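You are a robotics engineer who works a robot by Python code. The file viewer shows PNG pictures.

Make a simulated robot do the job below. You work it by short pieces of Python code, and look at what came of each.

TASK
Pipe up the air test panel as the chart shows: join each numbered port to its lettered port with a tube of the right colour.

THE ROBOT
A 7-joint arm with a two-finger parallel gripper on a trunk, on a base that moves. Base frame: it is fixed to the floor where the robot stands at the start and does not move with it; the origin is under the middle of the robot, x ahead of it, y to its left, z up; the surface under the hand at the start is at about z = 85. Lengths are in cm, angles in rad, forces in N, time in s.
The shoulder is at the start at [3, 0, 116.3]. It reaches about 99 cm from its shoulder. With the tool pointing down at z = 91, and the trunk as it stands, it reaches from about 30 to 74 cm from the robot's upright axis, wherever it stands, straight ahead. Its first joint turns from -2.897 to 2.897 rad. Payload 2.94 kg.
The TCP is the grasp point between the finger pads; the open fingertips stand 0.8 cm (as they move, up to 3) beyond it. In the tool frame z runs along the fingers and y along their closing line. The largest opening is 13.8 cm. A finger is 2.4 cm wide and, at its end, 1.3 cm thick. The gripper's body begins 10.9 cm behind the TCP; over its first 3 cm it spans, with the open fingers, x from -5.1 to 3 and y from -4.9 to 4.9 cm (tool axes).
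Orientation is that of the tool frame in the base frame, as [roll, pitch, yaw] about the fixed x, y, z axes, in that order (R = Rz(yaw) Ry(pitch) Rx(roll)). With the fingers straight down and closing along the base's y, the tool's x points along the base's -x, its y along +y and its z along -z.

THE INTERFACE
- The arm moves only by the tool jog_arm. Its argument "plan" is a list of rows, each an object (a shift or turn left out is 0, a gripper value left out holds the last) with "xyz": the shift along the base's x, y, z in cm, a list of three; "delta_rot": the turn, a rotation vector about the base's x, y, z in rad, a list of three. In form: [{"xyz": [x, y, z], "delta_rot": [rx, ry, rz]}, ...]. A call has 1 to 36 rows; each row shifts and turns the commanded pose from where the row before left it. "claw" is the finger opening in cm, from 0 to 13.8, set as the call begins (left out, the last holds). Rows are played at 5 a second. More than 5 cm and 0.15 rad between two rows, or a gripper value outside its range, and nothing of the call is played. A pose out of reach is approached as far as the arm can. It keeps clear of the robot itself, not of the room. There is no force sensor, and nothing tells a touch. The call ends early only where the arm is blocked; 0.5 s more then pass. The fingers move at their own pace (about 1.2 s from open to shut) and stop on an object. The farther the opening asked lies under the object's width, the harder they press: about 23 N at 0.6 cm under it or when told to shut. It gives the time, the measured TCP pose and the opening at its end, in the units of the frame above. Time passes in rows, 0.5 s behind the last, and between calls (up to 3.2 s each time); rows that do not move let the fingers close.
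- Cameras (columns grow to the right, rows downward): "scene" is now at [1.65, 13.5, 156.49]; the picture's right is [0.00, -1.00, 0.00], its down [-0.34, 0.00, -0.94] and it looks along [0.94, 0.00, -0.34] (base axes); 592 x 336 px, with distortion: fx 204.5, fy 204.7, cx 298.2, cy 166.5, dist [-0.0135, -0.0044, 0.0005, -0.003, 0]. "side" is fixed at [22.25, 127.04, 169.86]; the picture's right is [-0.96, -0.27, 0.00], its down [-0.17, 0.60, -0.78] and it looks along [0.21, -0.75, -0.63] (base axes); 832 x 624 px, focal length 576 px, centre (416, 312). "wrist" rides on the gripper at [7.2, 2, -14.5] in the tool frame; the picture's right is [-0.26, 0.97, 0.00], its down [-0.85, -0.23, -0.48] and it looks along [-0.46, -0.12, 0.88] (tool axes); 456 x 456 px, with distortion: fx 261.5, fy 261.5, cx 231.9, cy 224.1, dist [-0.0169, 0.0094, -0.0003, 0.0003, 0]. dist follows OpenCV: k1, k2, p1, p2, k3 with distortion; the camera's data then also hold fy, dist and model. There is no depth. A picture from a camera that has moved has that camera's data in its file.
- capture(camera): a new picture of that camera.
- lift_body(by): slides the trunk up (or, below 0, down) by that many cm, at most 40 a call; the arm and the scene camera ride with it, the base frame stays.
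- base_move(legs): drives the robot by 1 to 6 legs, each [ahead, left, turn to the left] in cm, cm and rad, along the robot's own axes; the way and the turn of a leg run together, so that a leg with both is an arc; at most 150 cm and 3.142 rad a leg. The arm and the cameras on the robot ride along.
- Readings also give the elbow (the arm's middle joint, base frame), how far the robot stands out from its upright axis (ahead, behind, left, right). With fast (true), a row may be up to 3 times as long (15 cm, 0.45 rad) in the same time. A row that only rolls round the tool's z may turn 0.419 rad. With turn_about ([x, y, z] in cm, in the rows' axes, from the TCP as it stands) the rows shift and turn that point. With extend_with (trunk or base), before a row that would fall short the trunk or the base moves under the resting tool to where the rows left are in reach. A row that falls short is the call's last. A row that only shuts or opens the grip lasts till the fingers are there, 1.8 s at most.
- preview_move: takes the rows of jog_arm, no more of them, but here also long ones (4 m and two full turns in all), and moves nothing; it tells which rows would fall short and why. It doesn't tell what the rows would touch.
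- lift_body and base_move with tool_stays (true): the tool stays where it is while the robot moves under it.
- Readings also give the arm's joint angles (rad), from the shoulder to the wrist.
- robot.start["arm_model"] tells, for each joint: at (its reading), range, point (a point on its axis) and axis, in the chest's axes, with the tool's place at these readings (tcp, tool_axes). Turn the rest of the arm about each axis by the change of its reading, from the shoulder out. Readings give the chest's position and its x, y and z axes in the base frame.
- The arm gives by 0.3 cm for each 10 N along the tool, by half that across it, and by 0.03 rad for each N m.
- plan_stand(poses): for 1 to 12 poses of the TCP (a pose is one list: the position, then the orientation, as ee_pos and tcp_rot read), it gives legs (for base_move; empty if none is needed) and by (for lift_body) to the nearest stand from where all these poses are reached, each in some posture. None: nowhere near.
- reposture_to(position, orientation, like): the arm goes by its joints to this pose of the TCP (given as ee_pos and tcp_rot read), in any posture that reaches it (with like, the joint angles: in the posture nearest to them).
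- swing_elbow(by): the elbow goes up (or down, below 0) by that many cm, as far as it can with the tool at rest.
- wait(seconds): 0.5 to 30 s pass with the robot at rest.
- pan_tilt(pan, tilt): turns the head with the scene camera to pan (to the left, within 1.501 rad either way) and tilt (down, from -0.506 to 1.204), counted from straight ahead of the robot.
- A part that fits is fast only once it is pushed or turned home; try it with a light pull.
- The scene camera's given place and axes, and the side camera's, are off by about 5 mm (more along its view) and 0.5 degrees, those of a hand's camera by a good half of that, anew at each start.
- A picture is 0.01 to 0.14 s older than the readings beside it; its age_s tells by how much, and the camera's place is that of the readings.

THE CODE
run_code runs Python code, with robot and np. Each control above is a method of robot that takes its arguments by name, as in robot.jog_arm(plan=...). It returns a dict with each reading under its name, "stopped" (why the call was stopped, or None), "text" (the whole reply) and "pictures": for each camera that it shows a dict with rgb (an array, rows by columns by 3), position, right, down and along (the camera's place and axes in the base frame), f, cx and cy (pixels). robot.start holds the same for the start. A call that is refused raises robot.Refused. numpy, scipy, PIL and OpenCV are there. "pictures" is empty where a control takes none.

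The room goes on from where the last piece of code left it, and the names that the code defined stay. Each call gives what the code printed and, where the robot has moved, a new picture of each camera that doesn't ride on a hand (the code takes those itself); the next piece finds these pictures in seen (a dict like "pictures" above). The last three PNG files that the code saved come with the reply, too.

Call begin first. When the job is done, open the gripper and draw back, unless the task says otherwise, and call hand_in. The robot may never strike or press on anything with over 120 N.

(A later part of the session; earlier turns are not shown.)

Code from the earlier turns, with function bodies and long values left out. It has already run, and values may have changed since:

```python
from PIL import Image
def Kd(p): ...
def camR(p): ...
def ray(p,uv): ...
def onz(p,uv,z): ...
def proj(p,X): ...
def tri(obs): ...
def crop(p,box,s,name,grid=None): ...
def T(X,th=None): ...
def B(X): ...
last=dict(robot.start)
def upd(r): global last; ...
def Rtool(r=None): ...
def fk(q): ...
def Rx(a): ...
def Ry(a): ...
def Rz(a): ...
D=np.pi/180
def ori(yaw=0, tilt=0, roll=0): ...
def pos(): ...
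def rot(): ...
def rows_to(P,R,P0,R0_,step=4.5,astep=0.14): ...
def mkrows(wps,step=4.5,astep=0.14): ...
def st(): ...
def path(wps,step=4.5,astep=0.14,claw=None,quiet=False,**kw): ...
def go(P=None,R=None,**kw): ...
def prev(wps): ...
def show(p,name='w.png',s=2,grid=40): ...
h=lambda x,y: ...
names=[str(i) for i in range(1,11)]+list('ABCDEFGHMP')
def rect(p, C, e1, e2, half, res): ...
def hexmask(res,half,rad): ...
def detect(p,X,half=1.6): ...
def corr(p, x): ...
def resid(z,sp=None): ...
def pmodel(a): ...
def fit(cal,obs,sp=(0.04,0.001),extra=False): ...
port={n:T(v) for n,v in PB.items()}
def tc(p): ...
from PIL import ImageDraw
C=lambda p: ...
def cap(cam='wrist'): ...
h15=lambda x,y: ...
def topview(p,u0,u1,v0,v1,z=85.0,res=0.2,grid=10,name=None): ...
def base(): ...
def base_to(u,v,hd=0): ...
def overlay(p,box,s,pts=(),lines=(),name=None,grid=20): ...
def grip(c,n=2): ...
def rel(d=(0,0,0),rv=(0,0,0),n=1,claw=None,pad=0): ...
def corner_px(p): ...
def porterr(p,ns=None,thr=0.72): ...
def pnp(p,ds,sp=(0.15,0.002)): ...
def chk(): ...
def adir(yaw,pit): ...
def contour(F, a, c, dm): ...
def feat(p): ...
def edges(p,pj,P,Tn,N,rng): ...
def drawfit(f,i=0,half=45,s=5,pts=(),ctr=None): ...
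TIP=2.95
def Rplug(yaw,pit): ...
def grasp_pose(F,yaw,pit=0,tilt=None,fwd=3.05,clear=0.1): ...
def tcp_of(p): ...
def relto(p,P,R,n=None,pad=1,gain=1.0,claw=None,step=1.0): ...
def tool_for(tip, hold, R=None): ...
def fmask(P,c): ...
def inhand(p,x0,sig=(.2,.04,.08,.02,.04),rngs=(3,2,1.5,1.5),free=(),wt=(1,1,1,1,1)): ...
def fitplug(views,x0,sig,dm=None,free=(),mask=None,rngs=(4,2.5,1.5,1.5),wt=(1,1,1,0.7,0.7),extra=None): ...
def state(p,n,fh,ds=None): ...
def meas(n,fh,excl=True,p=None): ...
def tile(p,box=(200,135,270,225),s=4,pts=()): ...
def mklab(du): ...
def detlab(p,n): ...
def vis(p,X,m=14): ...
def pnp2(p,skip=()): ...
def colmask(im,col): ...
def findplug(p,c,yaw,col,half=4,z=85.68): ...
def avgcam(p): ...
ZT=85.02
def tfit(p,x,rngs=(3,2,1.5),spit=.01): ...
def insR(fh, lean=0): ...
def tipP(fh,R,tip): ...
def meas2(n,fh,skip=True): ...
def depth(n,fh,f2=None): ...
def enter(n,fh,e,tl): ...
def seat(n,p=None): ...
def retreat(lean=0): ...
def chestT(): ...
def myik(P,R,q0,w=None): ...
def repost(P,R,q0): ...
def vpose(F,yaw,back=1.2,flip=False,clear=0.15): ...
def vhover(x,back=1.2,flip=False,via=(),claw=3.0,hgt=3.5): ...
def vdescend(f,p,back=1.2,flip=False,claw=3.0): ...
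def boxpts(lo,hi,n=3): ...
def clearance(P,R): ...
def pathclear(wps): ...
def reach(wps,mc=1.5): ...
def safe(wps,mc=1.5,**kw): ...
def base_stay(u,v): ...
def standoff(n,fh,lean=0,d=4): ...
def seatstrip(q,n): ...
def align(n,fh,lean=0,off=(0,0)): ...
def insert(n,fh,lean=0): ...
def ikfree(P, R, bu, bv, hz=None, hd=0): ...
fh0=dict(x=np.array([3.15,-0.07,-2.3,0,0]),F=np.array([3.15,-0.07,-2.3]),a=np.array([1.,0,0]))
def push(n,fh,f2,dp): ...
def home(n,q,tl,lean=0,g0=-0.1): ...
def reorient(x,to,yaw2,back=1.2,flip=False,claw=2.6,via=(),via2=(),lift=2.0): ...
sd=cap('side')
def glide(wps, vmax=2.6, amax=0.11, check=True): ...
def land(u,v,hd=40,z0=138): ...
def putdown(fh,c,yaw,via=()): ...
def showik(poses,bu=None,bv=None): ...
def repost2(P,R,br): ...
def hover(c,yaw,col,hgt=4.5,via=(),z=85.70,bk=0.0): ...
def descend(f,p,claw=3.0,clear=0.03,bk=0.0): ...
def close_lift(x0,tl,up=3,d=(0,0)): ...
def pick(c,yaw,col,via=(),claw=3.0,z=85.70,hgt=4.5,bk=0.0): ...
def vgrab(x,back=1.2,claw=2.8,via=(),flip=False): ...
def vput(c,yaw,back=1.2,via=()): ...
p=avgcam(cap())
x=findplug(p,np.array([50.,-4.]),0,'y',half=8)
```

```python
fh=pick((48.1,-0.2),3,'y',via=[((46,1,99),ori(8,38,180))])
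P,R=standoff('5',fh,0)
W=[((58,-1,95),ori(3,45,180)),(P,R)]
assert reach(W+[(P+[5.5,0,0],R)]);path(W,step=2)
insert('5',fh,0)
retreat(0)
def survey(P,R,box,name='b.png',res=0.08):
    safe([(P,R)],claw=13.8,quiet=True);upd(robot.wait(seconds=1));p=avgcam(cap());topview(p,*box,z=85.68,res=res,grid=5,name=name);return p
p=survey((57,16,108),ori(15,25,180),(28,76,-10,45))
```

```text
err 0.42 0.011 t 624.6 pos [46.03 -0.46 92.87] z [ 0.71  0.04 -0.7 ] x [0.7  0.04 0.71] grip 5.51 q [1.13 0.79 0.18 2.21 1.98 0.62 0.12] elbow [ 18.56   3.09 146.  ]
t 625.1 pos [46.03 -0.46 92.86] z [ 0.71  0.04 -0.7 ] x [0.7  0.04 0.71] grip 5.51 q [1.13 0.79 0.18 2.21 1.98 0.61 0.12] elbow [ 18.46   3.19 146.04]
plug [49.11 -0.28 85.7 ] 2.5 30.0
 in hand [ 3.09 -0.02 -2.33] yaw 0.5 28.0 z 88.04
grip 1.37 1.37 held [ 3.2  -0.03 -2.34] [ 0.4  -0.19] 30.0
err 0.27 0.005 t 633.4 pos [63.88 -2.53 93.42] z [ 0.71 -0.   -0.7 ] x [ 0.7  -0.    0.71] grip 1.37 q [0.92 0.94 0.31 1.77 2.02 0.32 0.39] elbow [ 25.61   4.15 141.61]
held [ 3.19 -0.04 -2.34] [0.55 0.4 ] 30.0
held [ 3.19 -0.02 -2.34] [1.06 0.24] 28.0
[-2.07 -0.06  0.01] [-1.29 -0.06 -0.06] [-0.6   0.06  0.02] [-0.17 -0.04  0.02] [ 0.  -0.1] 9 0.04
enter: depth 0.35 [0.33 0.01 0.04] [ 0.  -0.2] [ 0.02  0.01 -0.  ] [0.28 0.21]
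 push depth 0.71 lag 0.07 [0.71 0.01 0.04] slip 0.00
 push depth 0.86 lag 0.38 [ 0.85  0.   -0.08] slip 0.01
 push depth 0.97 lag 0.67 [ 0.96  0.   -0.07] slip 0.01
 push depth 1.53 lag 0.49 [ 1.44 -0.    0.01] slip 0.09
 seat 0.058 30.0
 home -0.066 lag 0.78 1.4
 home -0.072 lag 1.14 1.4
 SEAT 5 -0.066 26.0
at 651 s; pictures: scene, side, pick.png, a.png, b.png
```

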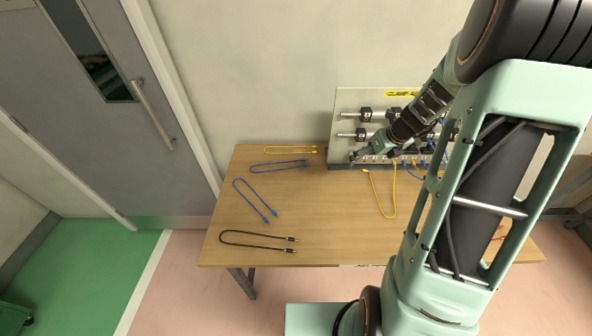

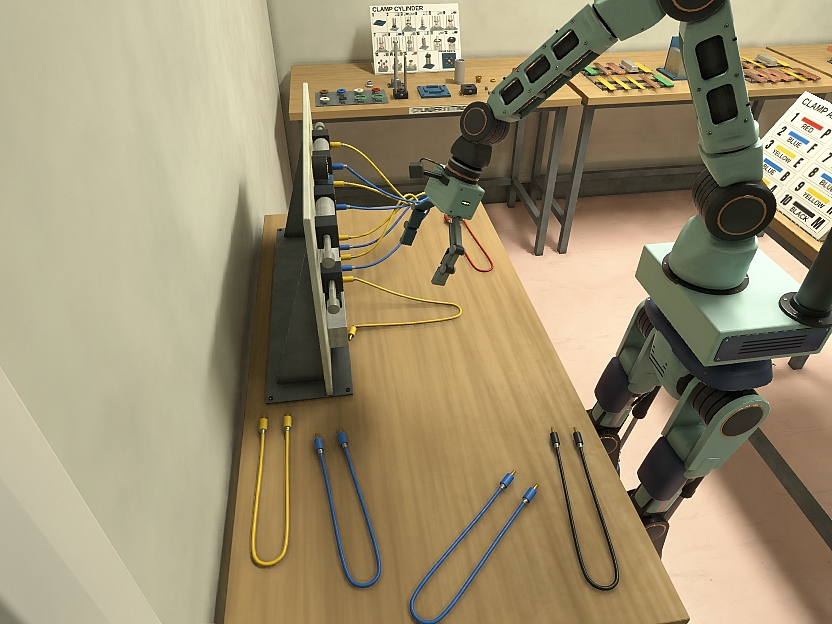

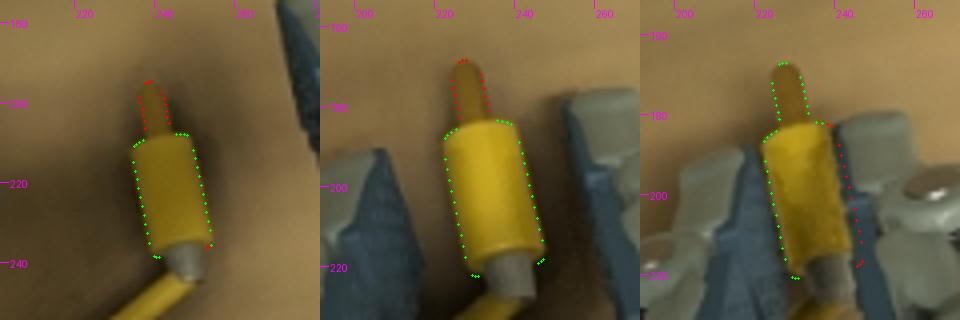

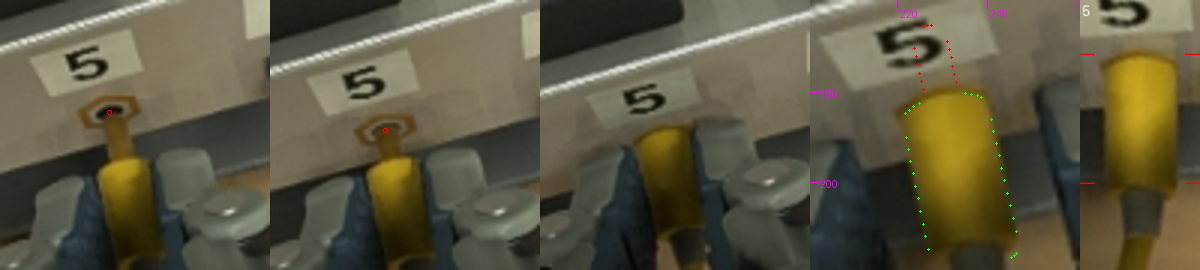

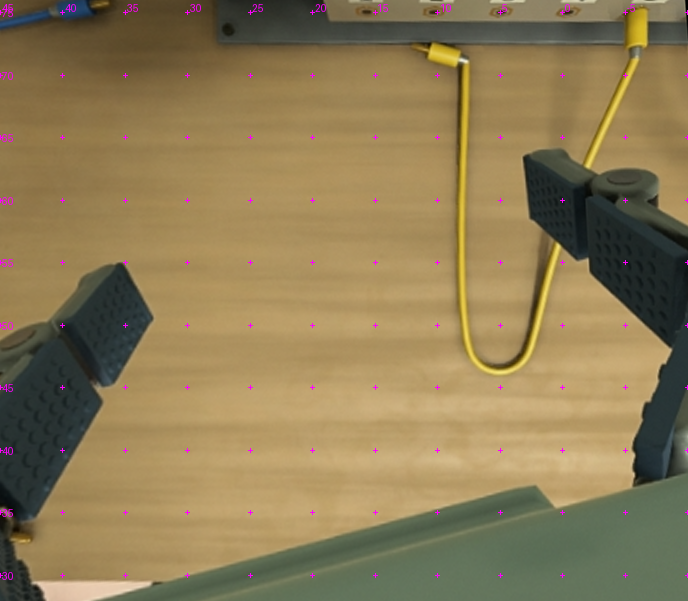

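```python
def tubegrab(c,yaw,via=(),claw=3.0):
    R=ori(yaw,0,180);P=np.array([c[0],c[1],ZT+0.08+TIP])
    safe(list(via)+[(P+[0,0,3],R)],claw=claw,quiet=True);p=avgcam(cap());tl=[np.array(overlay(p,(160,130,300,270),3))]
    relto(p,P+[0,0,0.6],R);p=avgcam(cap());relto(p,P,R);grip(0,3);rel((0,0,1.5),n=2,pad=1)
    print('grip',last['grip_width']);tl.append(np.array(overlay(cap(),(160,130,300,270),3)));Image.fromarray(np.hstack(tl)).save('reo.png')
    assert 0.3<last['grip_width']<0.8
tubegrab((65.3,8.0),180,via=[((56,14,106),ori(90,5,180)),((60,10,100),ori(178,0,180))])
safe([((62,12,94),ori(195,0,180)),((53,26,95),ori(240,0,180))],step=1.5,quiet=True);upd(robot.wait(seconds=1))
sd=cap('side');overlay(sd,(320,220,540,440),3,name='b.png')
```

```text
grip 0.0
Traceback (most recent call last):
  File "code93", line 8, in <module>
    tubegrab((65.3,8.0),180,via=[((56,14,106),ori(90,5,180)),((60,10,100),ori(178,0,180))])
    ~~~~~~~~^^^^^^^^^^^^^^^^^^^^^^^^^^^^^^^^^^^^^^^^^^^^^^^^^^^^^^^^^^^^^^^^^^^^^^^^^^^^^^^
  File "code93", line 7, in tubegrab
    assert 0.3<last['grip_width']<0.8
           ^^^^^^^^^^^^^^^^^^^^^^^^^^
AssertionError
at 660 s; pictures: scene, side, reo.png
```

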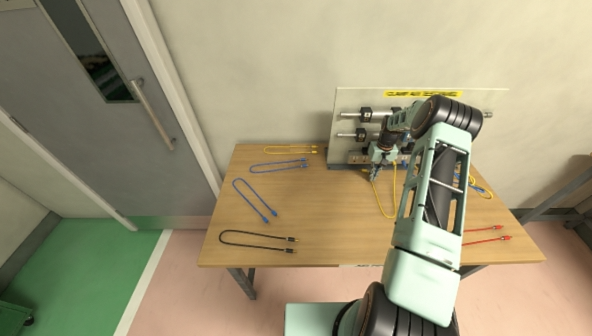

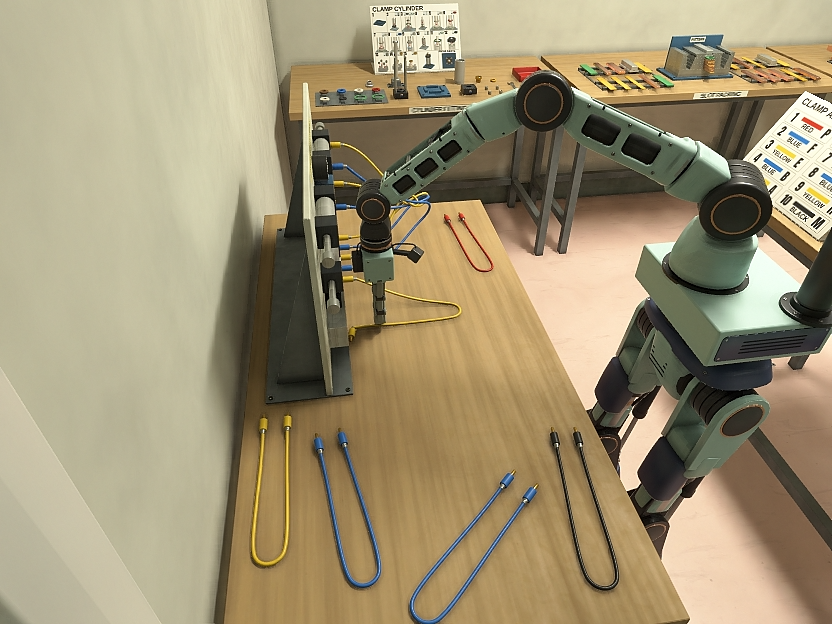

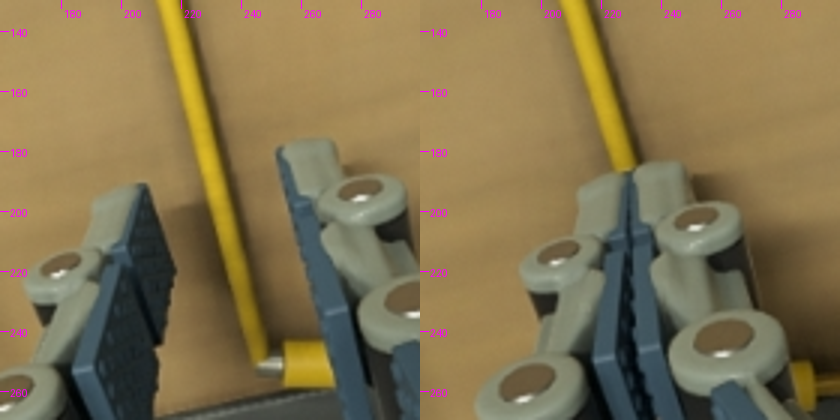

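```python
grip(2.5);R=ori(180,0,180);P=np.array([65.3,8.0,ZT+0.02+TIP])
p=avgcam(cap());relto(p,P+[0,0,0.5],R);p=avgcam(cap());relto(p,P,R);p=avgcam(cap());print(tcp_of(p)[0])
grip(1.1);tl=[np.array(overlay(cap(),(130,110,330,310),2))]
for d,rz in [((-0.3,2,0),6),((-0.8,3,0),9)]:
    rel(d,(0,0,rz*D),n=4,pad=1);p=avgcam(cap());print(tcp_of(p)[0],last['grip_width']);tl.append(np.array(overlay(p,(130,110,330,310),2)))
Image.fromarray(np.hstack(tl)).save('a.png')
```

```text
[65.32  8.01 88.04]
[64.97  9.99 88.22] 1.06
[64.06 13.04 88.3 ] 1.06
at 666 s; pictures: scene, side, a.png
```

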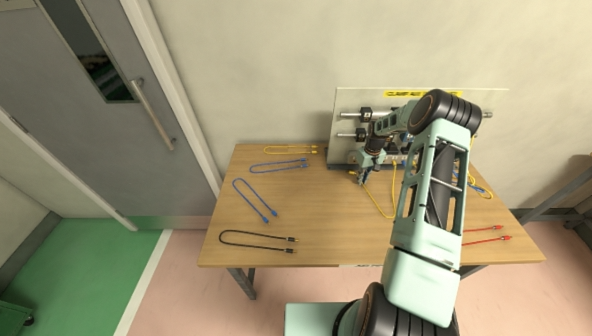

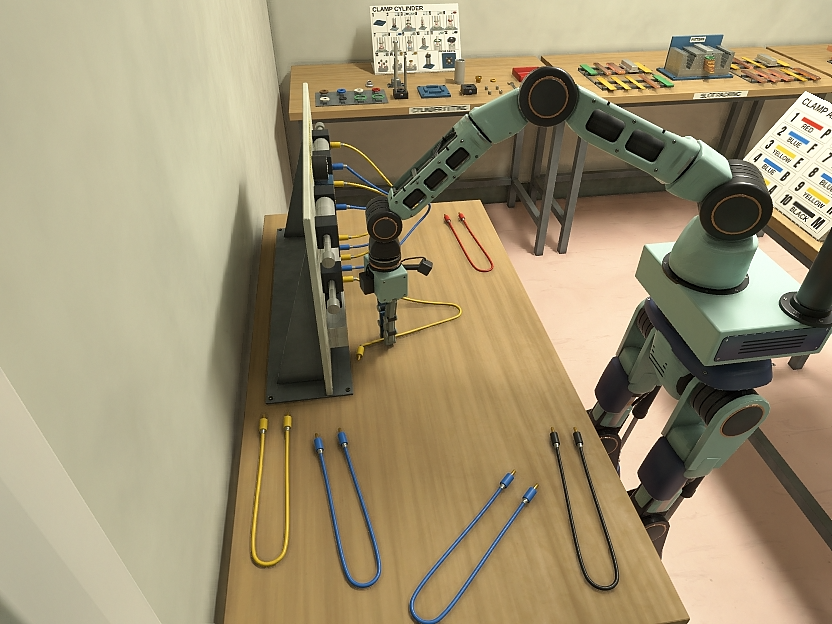

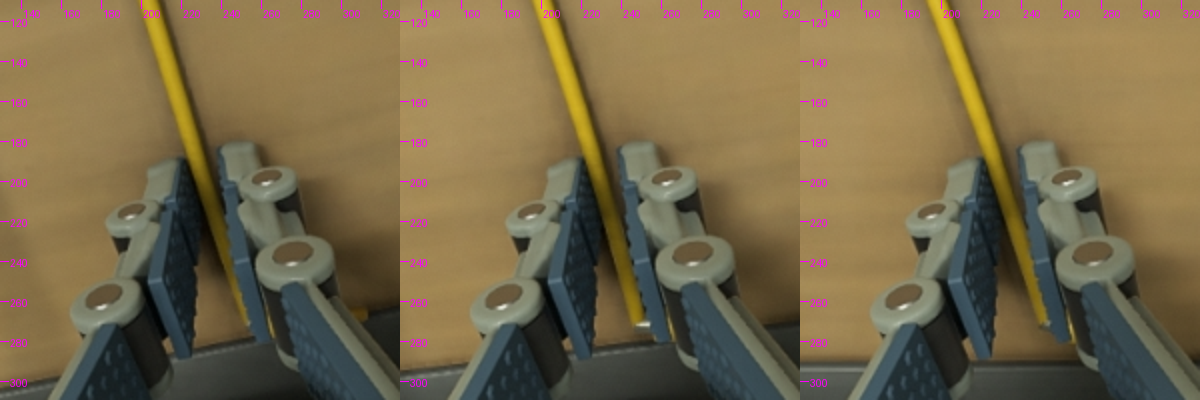

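```python
def sweep(pts):
    for (u,v,yw) in pts:
        p=avgcam(cap());relto(p,np.array([u,v,ZT+0.06+TIP]),ori(yw,0,180),step=0.8)
    grip(2.6);rel((0,0,5),n=3)
sweep([(47+18.5*np.cos(a*D),6+18.5*np.sin(a*D),180+a) for a in (31,40,49,58)])
safe([((54,20,104),ori(140,0,180))],quiet=True)
p=survey((56,20,106),ori(60,15,180),(28,76,-10,45))
x=findplug(p,np.array([60.,27.]),90*D,'y',half=9);print(x,x[3]/D)
```

```text
[65.92 25.48 85.68  1.25  0.  ] 71.61591733524027
at 680 s; pictures: scene, side, b.png
```

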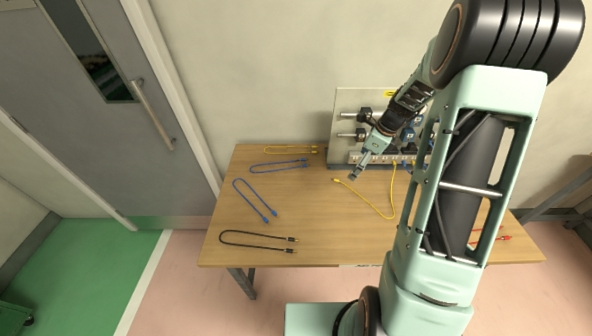

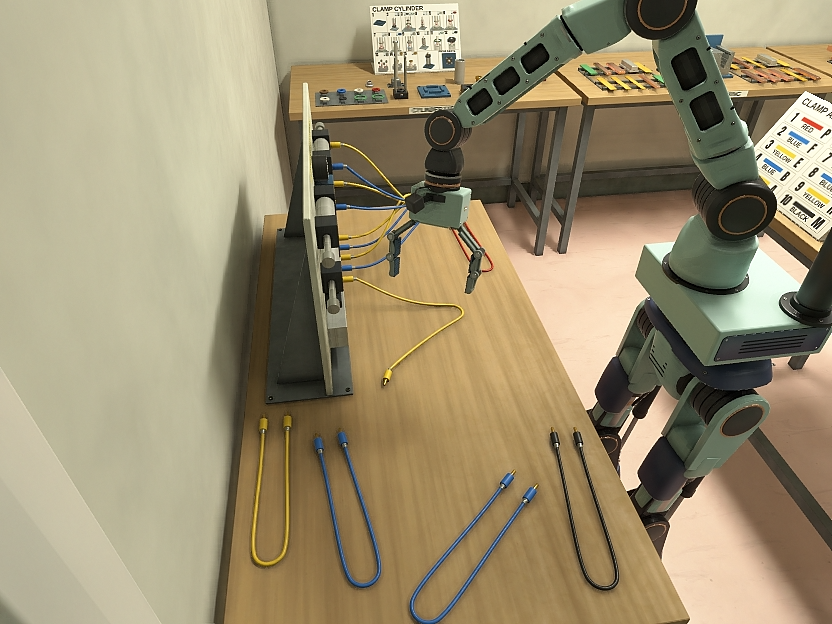

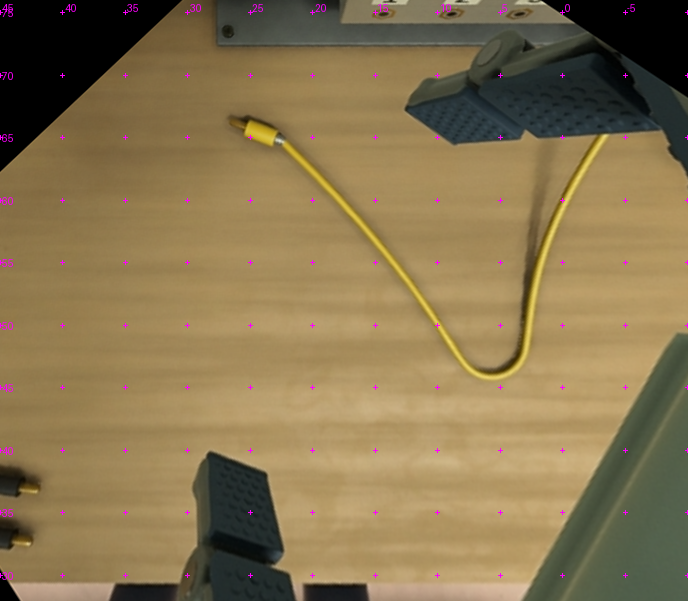

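```python
showik([grasp_pose((65.9,25.5,85.7),72*D),standoff('A',fh0,0,0)])
fh=pick((65.5,24.3),72,'y',via=[((60,20,99),ori(68,35,180))],bk=0.3)
P,R=standoff('A',fh)
W=[((61,20,104),ori(45,45,180)),((61,17,115),ori(12,45,180)),(P,R)]
assert reach(W+[(P+[5.5,0,0],R)]);path(W,step=2)
insert('A',fh)
retreat()
```

```text
[65. 23. 88.] [0.42 1.18 0.   1.32 0.97 1.02 0.77] [-2.17 -1.02 -2.37] 0.0
[ 68.  15. 116.] [0.29 0.35 0.   1.92 1.1  0.23 1.85] [-2.05 -0.23 -1.29] 0.0
t 682.4 pos [64.48 21.31 92.56] z [ 0.22  0.67 -0.71] x [0.22 0.67 0.71] grip 5.52 q [0.62 1.09 0.27 1.4  0.69 0.93 0.92] elbow [ 33.71   9.62 136.29]
plug [65.94 25.35 85.7 ] 69.3 29.0
 in hand [ 3.14 -0.08 -2.3 ] yaw 0.3 32.0 z 88.01
grip 1.39 1.39 held [ 3.14 -0.04 -2.31] [ 0.22 -1.01] 26.0
err 0.47 0.003 t 691.8 pos [ 63.78  15.39 115.81] z [ 0.72 -0.   -0.7 ] x [ 0.7  -0.    0.72] grip 1.39 q [0.65 0.28 0.37 2.08 1.34 0.14 1.52] elbow [ 17.35  21.38 156.58]
held [ 3.15 -0.02 -2.3 ] [0.96 0.47] 22.0
held [ 3.14 -0.02 -2.3 ] [1.07 0.02] 24.0
[-2.   -0.02  0.16] [-1.18 -0.03 -0.08] [-0.6   0.04 -0.06] [-0.3  -0.08  0.01] [-0.29  0.02 -0.01] [0.2 0. ] 4 0.04
enter: depth 0.30 [0.3  0.03 0.07] [ 0.2 -0.1] [ 0. -0. -0.] [-0.13 -0.  ]
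 push depth 0.79 lag -0.06 [0.81 0.03 0.07] slip -0.02
 push depth 0.93 lag 0.23 [0.96 0.03 0.06] slip -0.03
 push depth 1.03 lag 0.52 [1.07 0.02 0.04] slip -0.04
 push depth 1.52 lag 0.41 [1.49 0.01 0.04] slip 0.03
 seat 0.052 23.0
 home 0.071 lag 0.73 1.38
 home 0.069 lag 0.97 1.38
 SEAT A 0.048 19.0
at 710 s; pictures: scene, side, pick.png, a.png
```

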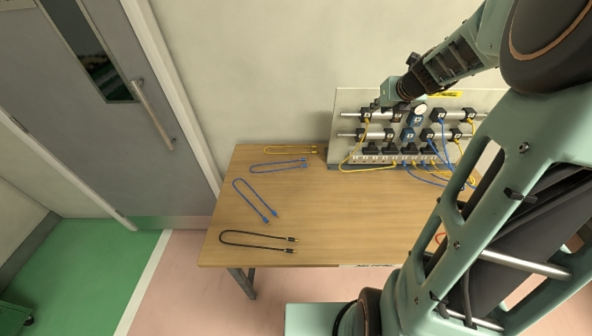

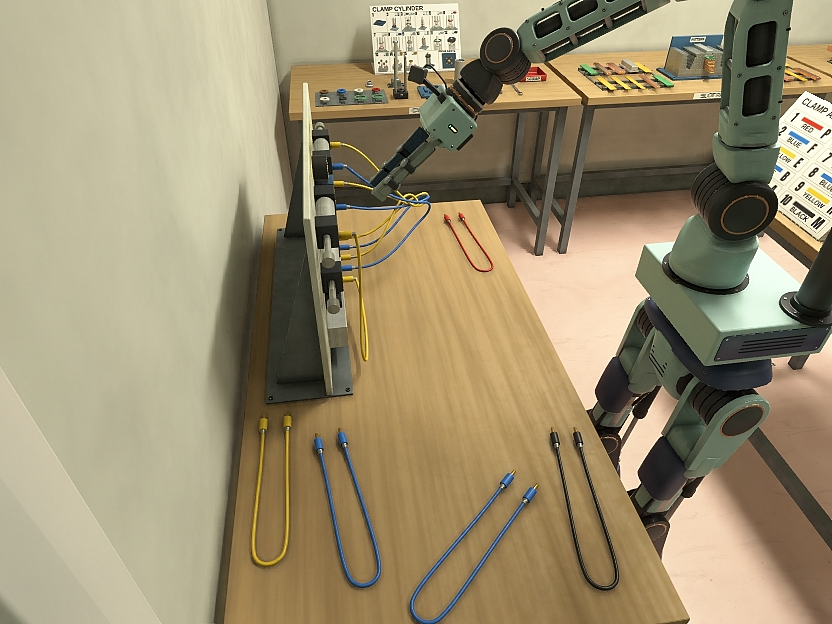

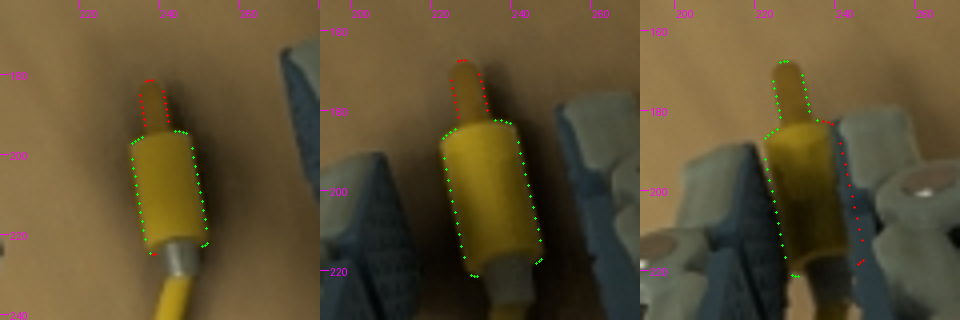

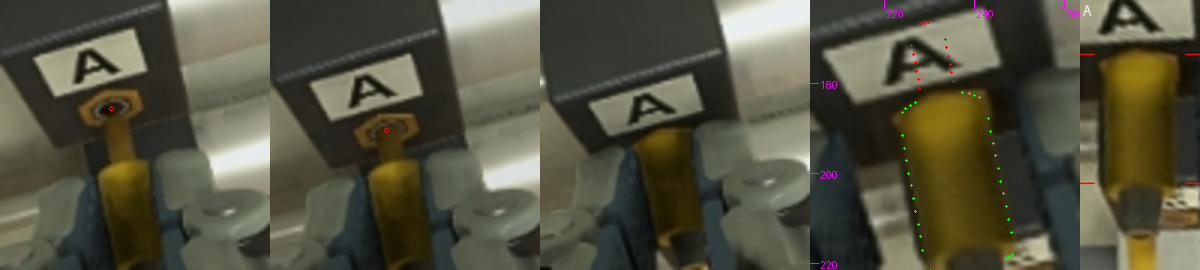

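```python
safe([((56,10,108),ori(5,60,180))],claw=13.8);upd(robot.wait(seconds=1))
p=cap();q,nm,rms=pnp2(p);show(p,s=1.5)
def frontview(q,u,v0,v1,z0,z1,res=0.06):
    im=Image.fromarray(rect(q,(u,(v0+v1)/2,(z0+z1)/2),(0,-1,0),(0,0,-1),((v1-v0)/2,(z1-z0)/2),res));d=ImageDraw.Draw(im)
    for n in names:
        x,y=(v1-port[n][1])/res,(z1-port[n][2])/res;d.ellipse([x-5,y-5,x+5,y+5],outline=(255,0,255))
    for z in range(int(z0/5+1)*5,int(z1),5): d.text((2,(z1-z)/res-5),str(z),fill=(255,0,255))
    for v in range(int(np.ceil(v0/5))*5,int(v1),5): d.text(((v1-v)/res,2),str(v),fill=(255,0,255))
    return im
frontview(q,69.2,-10,30,83,118).save('b.png')
```

```text
err 0.43 0.011 t 711.2 pos [ 56.14   9.59 108.05] z [ 0.87  0.07 -0.49] x [0.49 0.04 0.87] grip 13.8 q [ 0.61  0.46 -0.05  2.35  2.22  0.85  0.32] elbow [ 21.6   17.11 153.33]
at 712 s; pictures: scene, side, w.png, b.png
```

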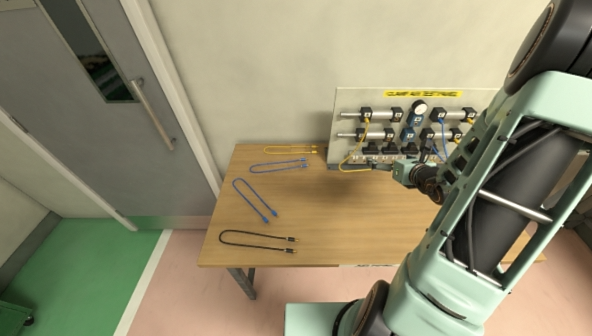

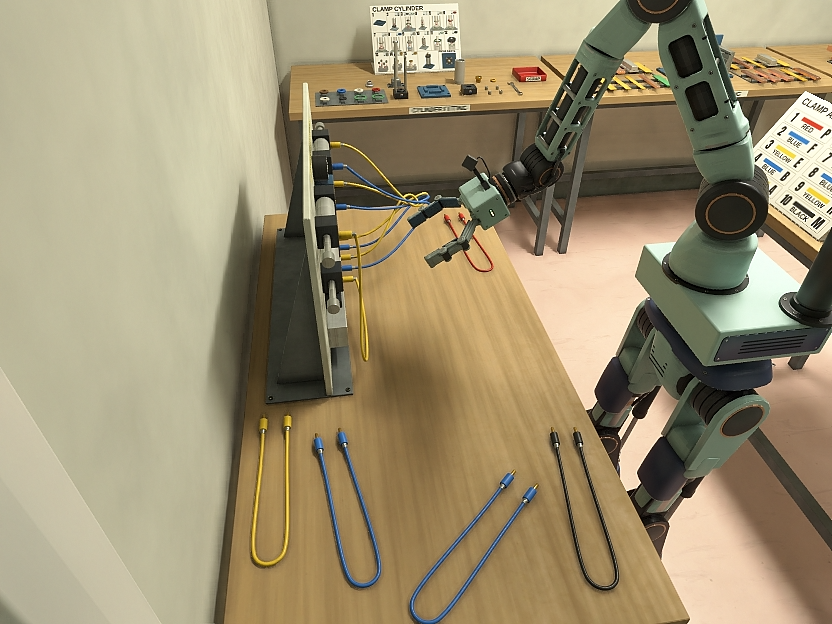

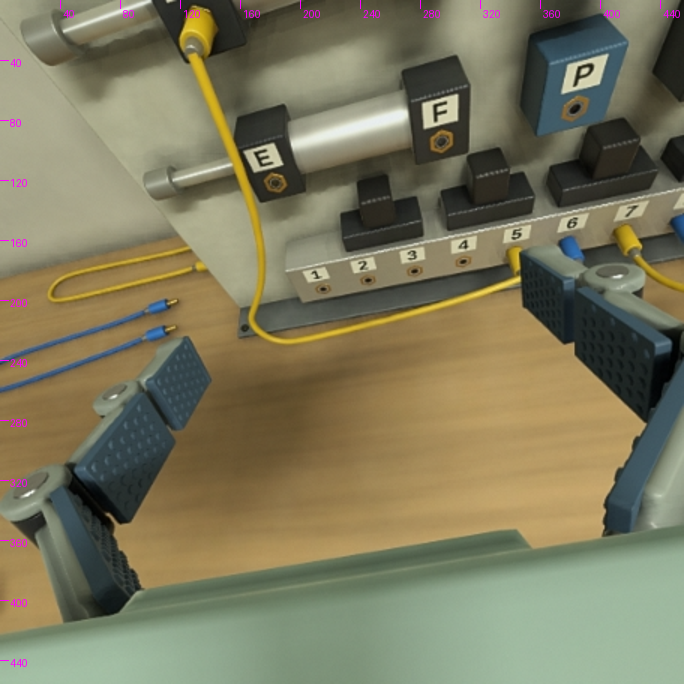

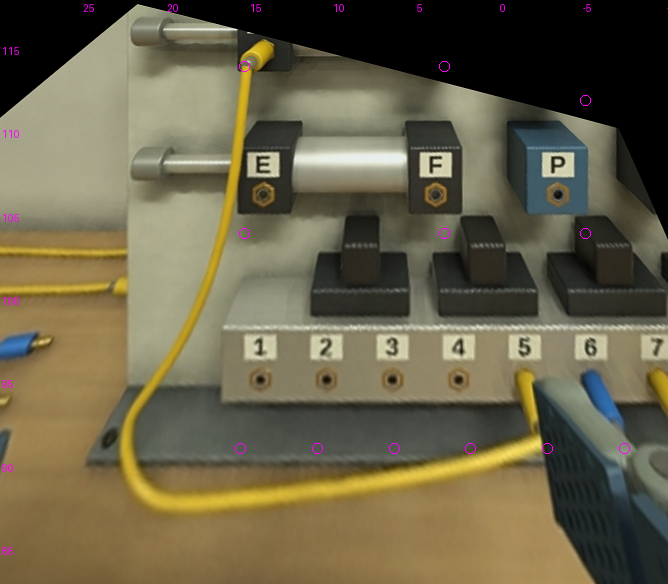

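```python
safe([((50,15,124),ori(20,25,180))],quiet=True)
base_to(3,48)
repost2((50,52,116),ori(200,15,180),'A')
fh=pick((45.4,55.0),222,'b',via=[((48,57,100),ori(218,35,180))])
glide([((46,52,108),ori(190,45,180)),((46,48,128),ori(130,45,180)),((48,44,138),ori(90,45,180))],vmax=2.0,amax=0.08)
```

```text
base [ 3.07 48.07  0.  ] None
None t 720.0 pos [ 49.98  52.07 115.98] z [-0.24 -0.09 -0.97] x [-0.91 -0.33  0.26] grip 13.8 q [-0.12  0.42  0.01  1.61 -0.06  1.38 -0.2 ] elbow [ 24.13  50.09 154.3 ]
t 722.7 pos [46.71 56.41 92.52] z [-0.52 -0.47 -0.71] x [-0.53 -0.48  0.71] grip 5.49 q [-0.35  1.09  0.03  1.35 -0.28  1.45 -0.21] elbow [ 37.83  59.82 136.48]
plug [44.28 54.31 85.7 ] 222.5 28.0
 in hand [ 3.2  -0.04 -2.35] yaw -0.1 28.0 z 88.06
grip 1.4 1.4 held [ 3.19 -0.06 -2.36] [-0.32  0.09] 23.0
n 37 err 0.08 t 735.9 pos [ 48.07  44.02 137.97] z [-0.    0.71 -0.71] x [0.   0.71 0.71] grip 1.4 q [ 0.21  0.28 -0.38  1.4   0.78  1.92  1.07] elbow [ 18.85  44.   156.47]
at 736 s; pictures: scene, side, pick.png
```

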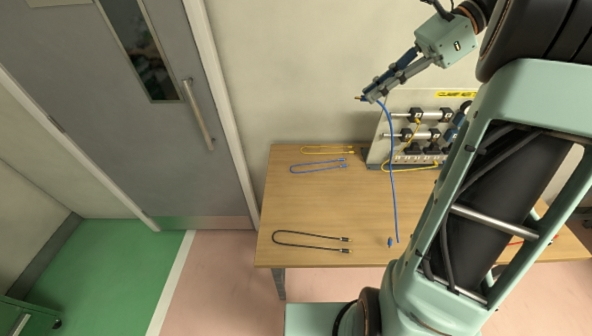

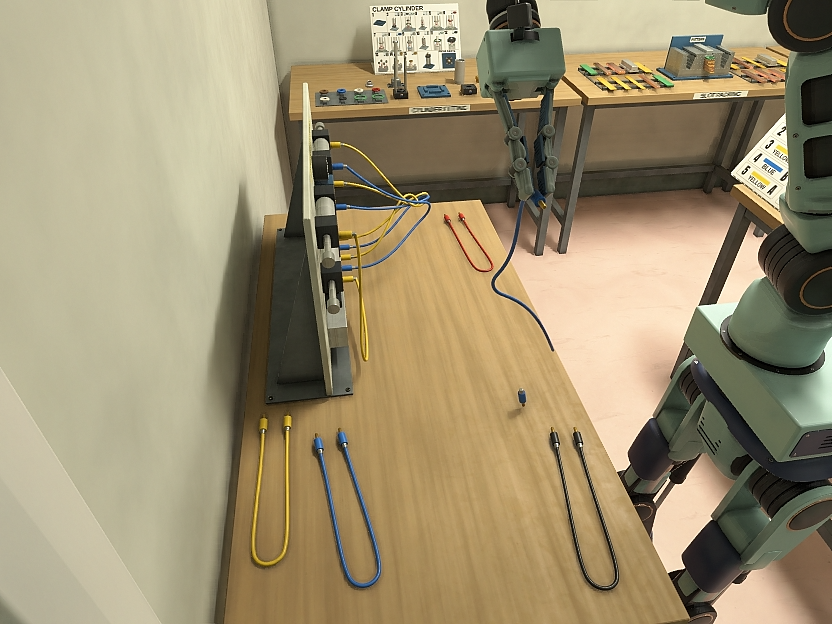

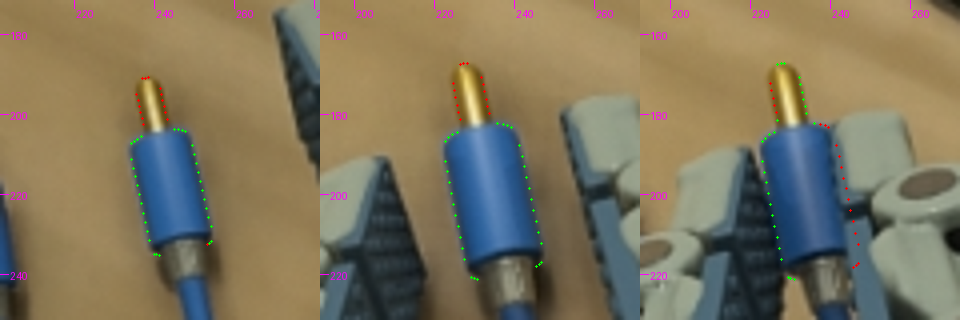

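```python
land(57,29)
safe([((59,20,122),ori(25,45,180))],step=1.5,quiet=True)
base_stay(2,30)
P,R=standoff('4',fh,0,d=5)
W=[((60,7,103),ori(8,45,180)),(P+[0,0,1.5],R)]
assert reach(W+[(P+[6.5,0,0],R)]);path(W,step=2)
p=cap();show(p,s=1.5)
```

```text
n 14 err 0.14 t 742.6 pos [ 56.97  29.09 137.9 ] z [ 0.54  0.45 -0.71] x [0.54 0.46 0.71] grip 1.4 q [ 0.3   0.29 -0.54  1.4   0.94  1.49  1.53] elbow [ 18.34  42.4  156.62]
base [ 2.27 29.27 -0.01] None
t 754.4 pos [ 58.87  19.52 122.17] z [ 0.64  0.3  -0.71] x [0.64 0.3  0.71] grip 1.4 q [ 0.03  0.19 -0.47  1.98  1.1   0.78  1.48] elbow [ 14.76  27.46 157.6 ]
err 0.21 0.004 t 758.6 pos [62.99  1.71 94.78] z [ 0.7   0.   -0.71] x [0.71 0.   0.7 ] grip 1.4 q [ 0.31  0.89 -0.39  1.85  2.05  0.7   0.79] elbow [ 33.31  18.85 143.41]
at 759 s; pictures: scene, side, w.png
```

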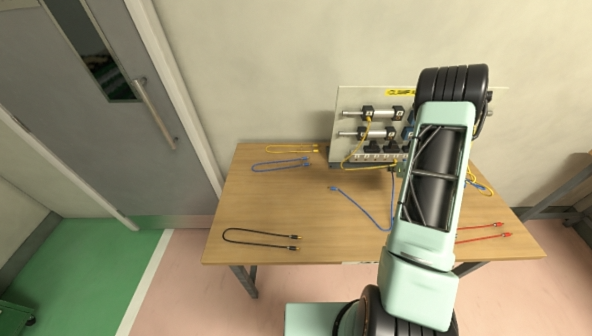

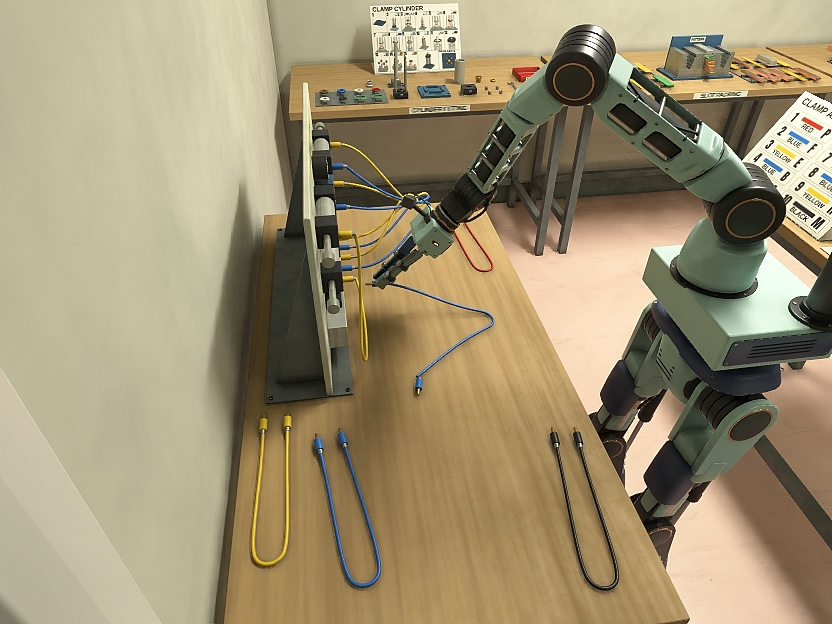

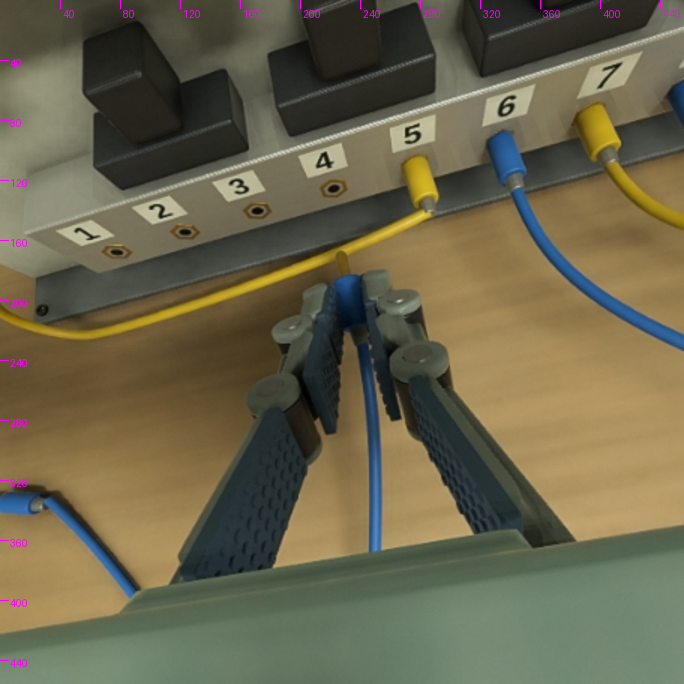

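```python
rel((3,0,0),n=3)
insert('4',fh,0)
retreat(0)
p=survey((55,22,108),ori(30,20,180),(28,76,-10,45))
x=findplug(p,np.array([60.,28.]),90*D,'b',half=9);print(x,x[3]/D)
```

```text
held [ 3.21 -0.03 -2.35] [1.61 0.54] 22.0
held [ 3.22 -0.03 -2.35] [1.84 0.71] 21.0
[-2.08  0.1   0.08] [-1.25  0.09 -0.08] [-0.63 -0.03  0.03] [-0.24  0.06 -0.03] [ 0.3 -0. ] 9 0.06
enter: depth 0.24 [ 0.24 -0.04 -0.08] [ 0.3 -0.4] [ 0.   -0.01 -0.  ] [-0.4   0.19]
 push depth 0.54 lag 0.13 [ 0.56 -0.01 -0.05] slip -0.02
 push depth 0.96 lag 0.16 [ 0.98 -0.01 -0.04] slip -0.02
 push depth 1.11 lag 0.43 [ 1.12 -0.01 -0.04] slip -0.01
 push depth 1.55 lag 0.28 [ 1.56 -0.02 -0.03] slip -0.00
 seat 0.022 25.0
 home -0.003 lag 0.79 1.39
 home -0.010 lag 0.91 1.39
 SEAT 4 -0.021 26.0
[62.32 26.65 85.68  1.2   0.  ] 68.63014042488486
at 781 s; pictures: scene, side, a.png, b.png
```

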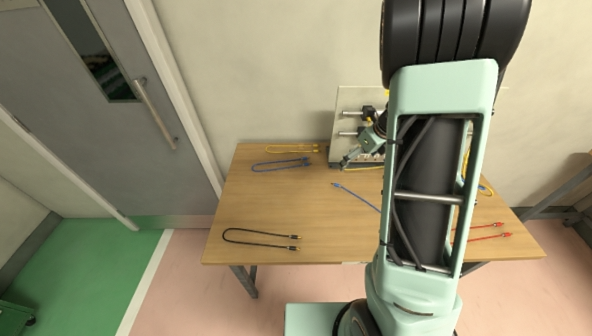

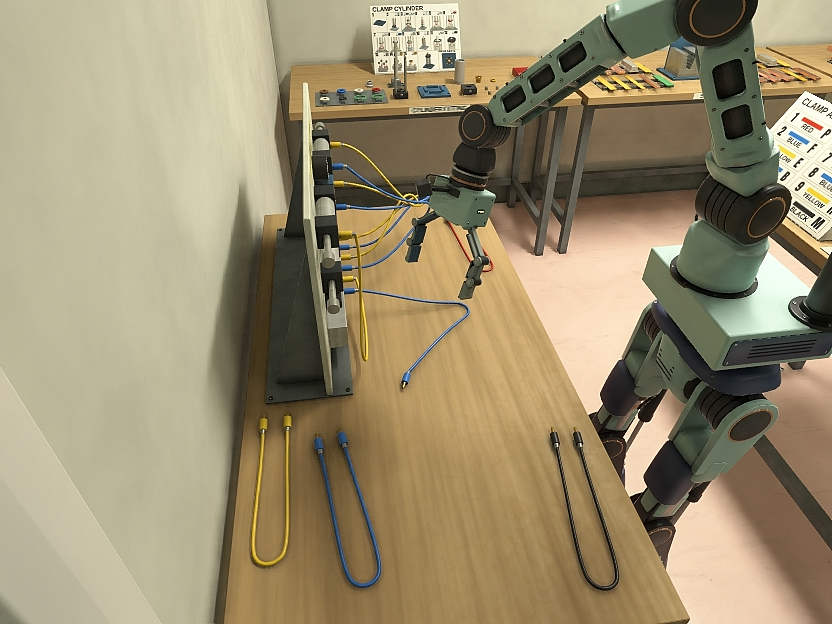

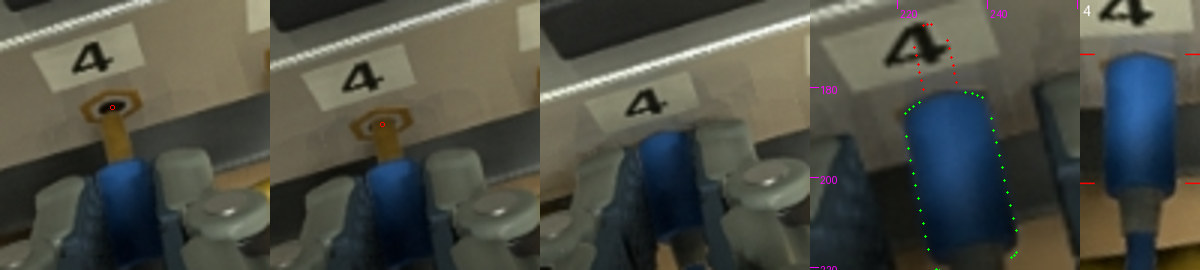

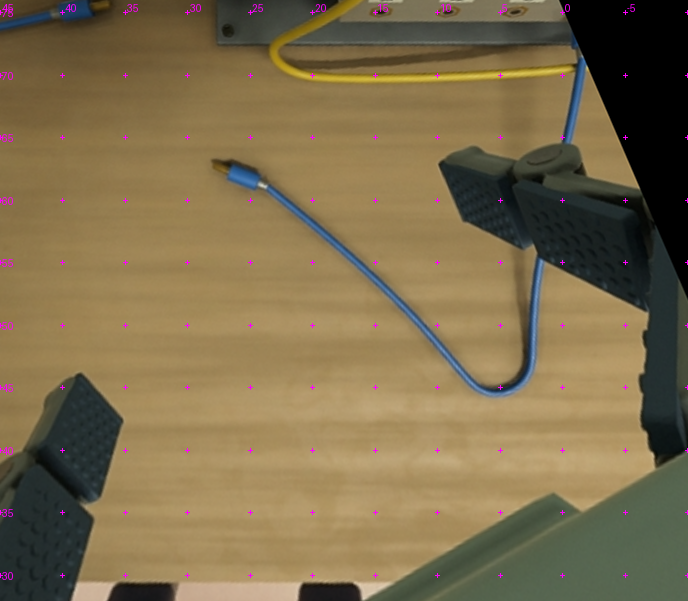

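```python
fh=pick((61.9,25.5),69,'b',via=[((58,22,99),ori(65,35,180))])
P,R=standoff('B',fh)
W=[((58,20,104),ori(45,45,180)),((59,9,115),ori(12,45,180)),(P,R)]
assert reach(W+[(P+[5.5,0,0],R)]);path(W,step=2)
insert('B',fh)
retreat()
```

```text
t 783.9 pos [61.08 23.63 92.49] z [ 0.26  0.66 -0.71] x [0.26 0.66 0.71] grip 5.46 q [ 0.32  1.02 -0.18  1.55  1.16  1.07  0.67] elbow [ 35.71  18.49 139.1 ]
plug [62.18 26.68 85.7 ] 68.1 28.0
 in hand [ 3.11 -0.03 -2.31] yaw -0.1 23.0 z 88.00
grip 1.38 1.38 held [ 3.11 -0.07 -2.32] [ 1.04 -0.92] 28.0
err 0.30 0.002 t 793.5 pos [ 64.16   3.34 116.45] z [ 0.72 -0.01 -0.7 ] x [ 0.7  -0.01  0.72] grip 1.38 q [ 0.26  0.43 -0.38  1.84  1.34  0.55  1.51] elbow [ 22.05  23.44 154.26]
held [ 3.1  -0.05 -2.31] [ 2.43 -0.23] 21.0
held [ 3.09 -0.08 -2.31] [ 1.48 -0.29] 20.0
[-2.03 -0.17 -0.17] [-1.43  0.02  0.05] [-0.47  0.02  0.11] [-0.32  0.03 -0.04] [-0.2 -0. ] 5 0.03
enter: depth 0.38 [ 0.38 -0.   -0.05] [-0.2  0. ] [0.01 0.05 0.  ] [-0.86  0.1 ]
 push depth 0.70 lag 0.13 [ 0.7  -0.01 -0.11] slip 0.00
 push depth 0.88 lag 0.41 [ 0.86 -0.   -0.11] slip 0.01
 push depth 1.00 lag 0.68 [ 1.   -0.01 -0.09] slip 0.00
 push depth 1.43 lag 0.50 [ 1.47 -0.03 -0.01] slip -0.05
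 seat -0.041 23.0
 home -0.067 lag 0.76 1.41
 home 0.012 lag 0.96 1.41
 SEAT B -0.050 20.0
at 810 s; pictures: scene, side, pick.png, a.png
```

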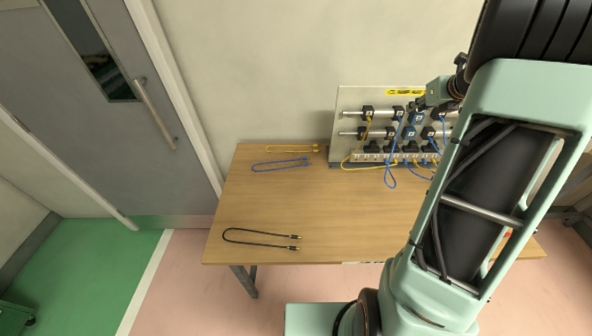

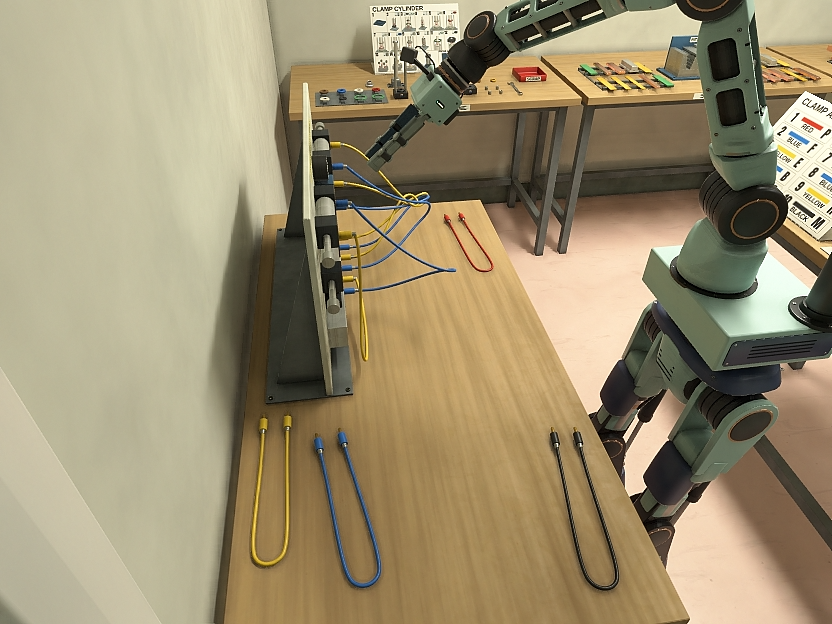

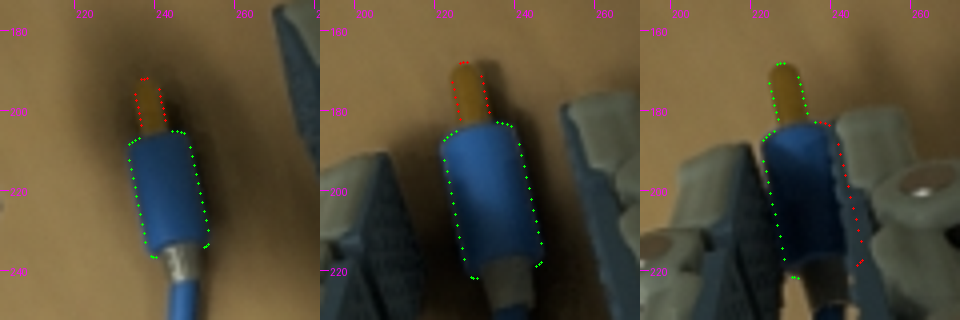

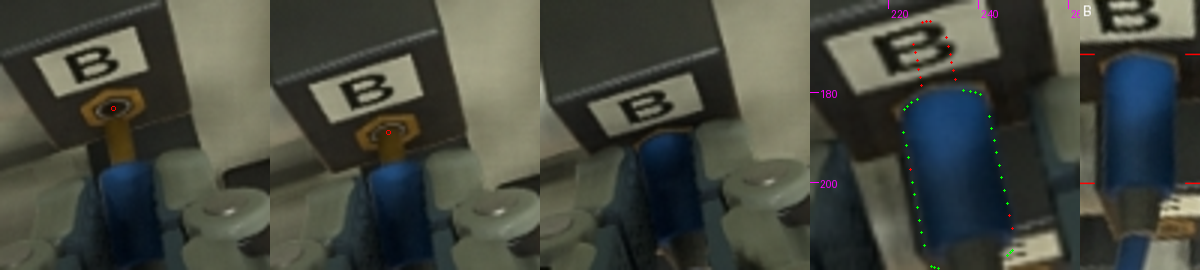

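```python
safe([((50,15,126),ori(20,25,180))],quiet=True)
base_to(8,58)
showik([grasp_pose((75.4,37.8,85.7),-82*D),((58,44,92),ori(-95,45,180))])
repost2((58,52,118),ori(-95,25,180),'A')
p=survey((68,48,104),ori(-90,25,180),(60,97,25,75))
x=findplug(p,np.array([75.2,39.]),-82*D,'b',half=3);print(x,x[3]/D)
```

```text
err 0.48 0.001 t 811.2 pos [ 49.6   14.74 125.98] z [ 0.4   0.14 -0.91] x [0.85 0.31 0.42] grip 2.79 q [-0.02  0.02 -0.53  1.88  0.41  0.99  2.1 ] elbow [  9.35  27.68 158.66]
base [ 7.82 56.52  0.01] None
[75. 41. 88.] [-0.05  1.26  0.    1.14 -1.02  0.98 -0.96] [ 2.12 -0.98  2.19] 0.0
[58. 44. 92.] [-0.14  0.94  0.    1.75 -1.    0.96 -0.54] [ 2.15 -0.96  2.6 ] 0.0
None t 818.3 pos [ 58.17  51.91 118.03] z [-0.04 -0.42 -0.91] x [-0.08 -0.9   0.42] grip 2.79 q [-0.12  0.36  0.02  1.67 -0.45  1.25 -1.17] elbow [ 26.55  58.43 155.45]
[75.48 37.67 85.68 -1.44  0.  ] -82.58334858614649
at 820 s; pictures: scene, side, b.png
```

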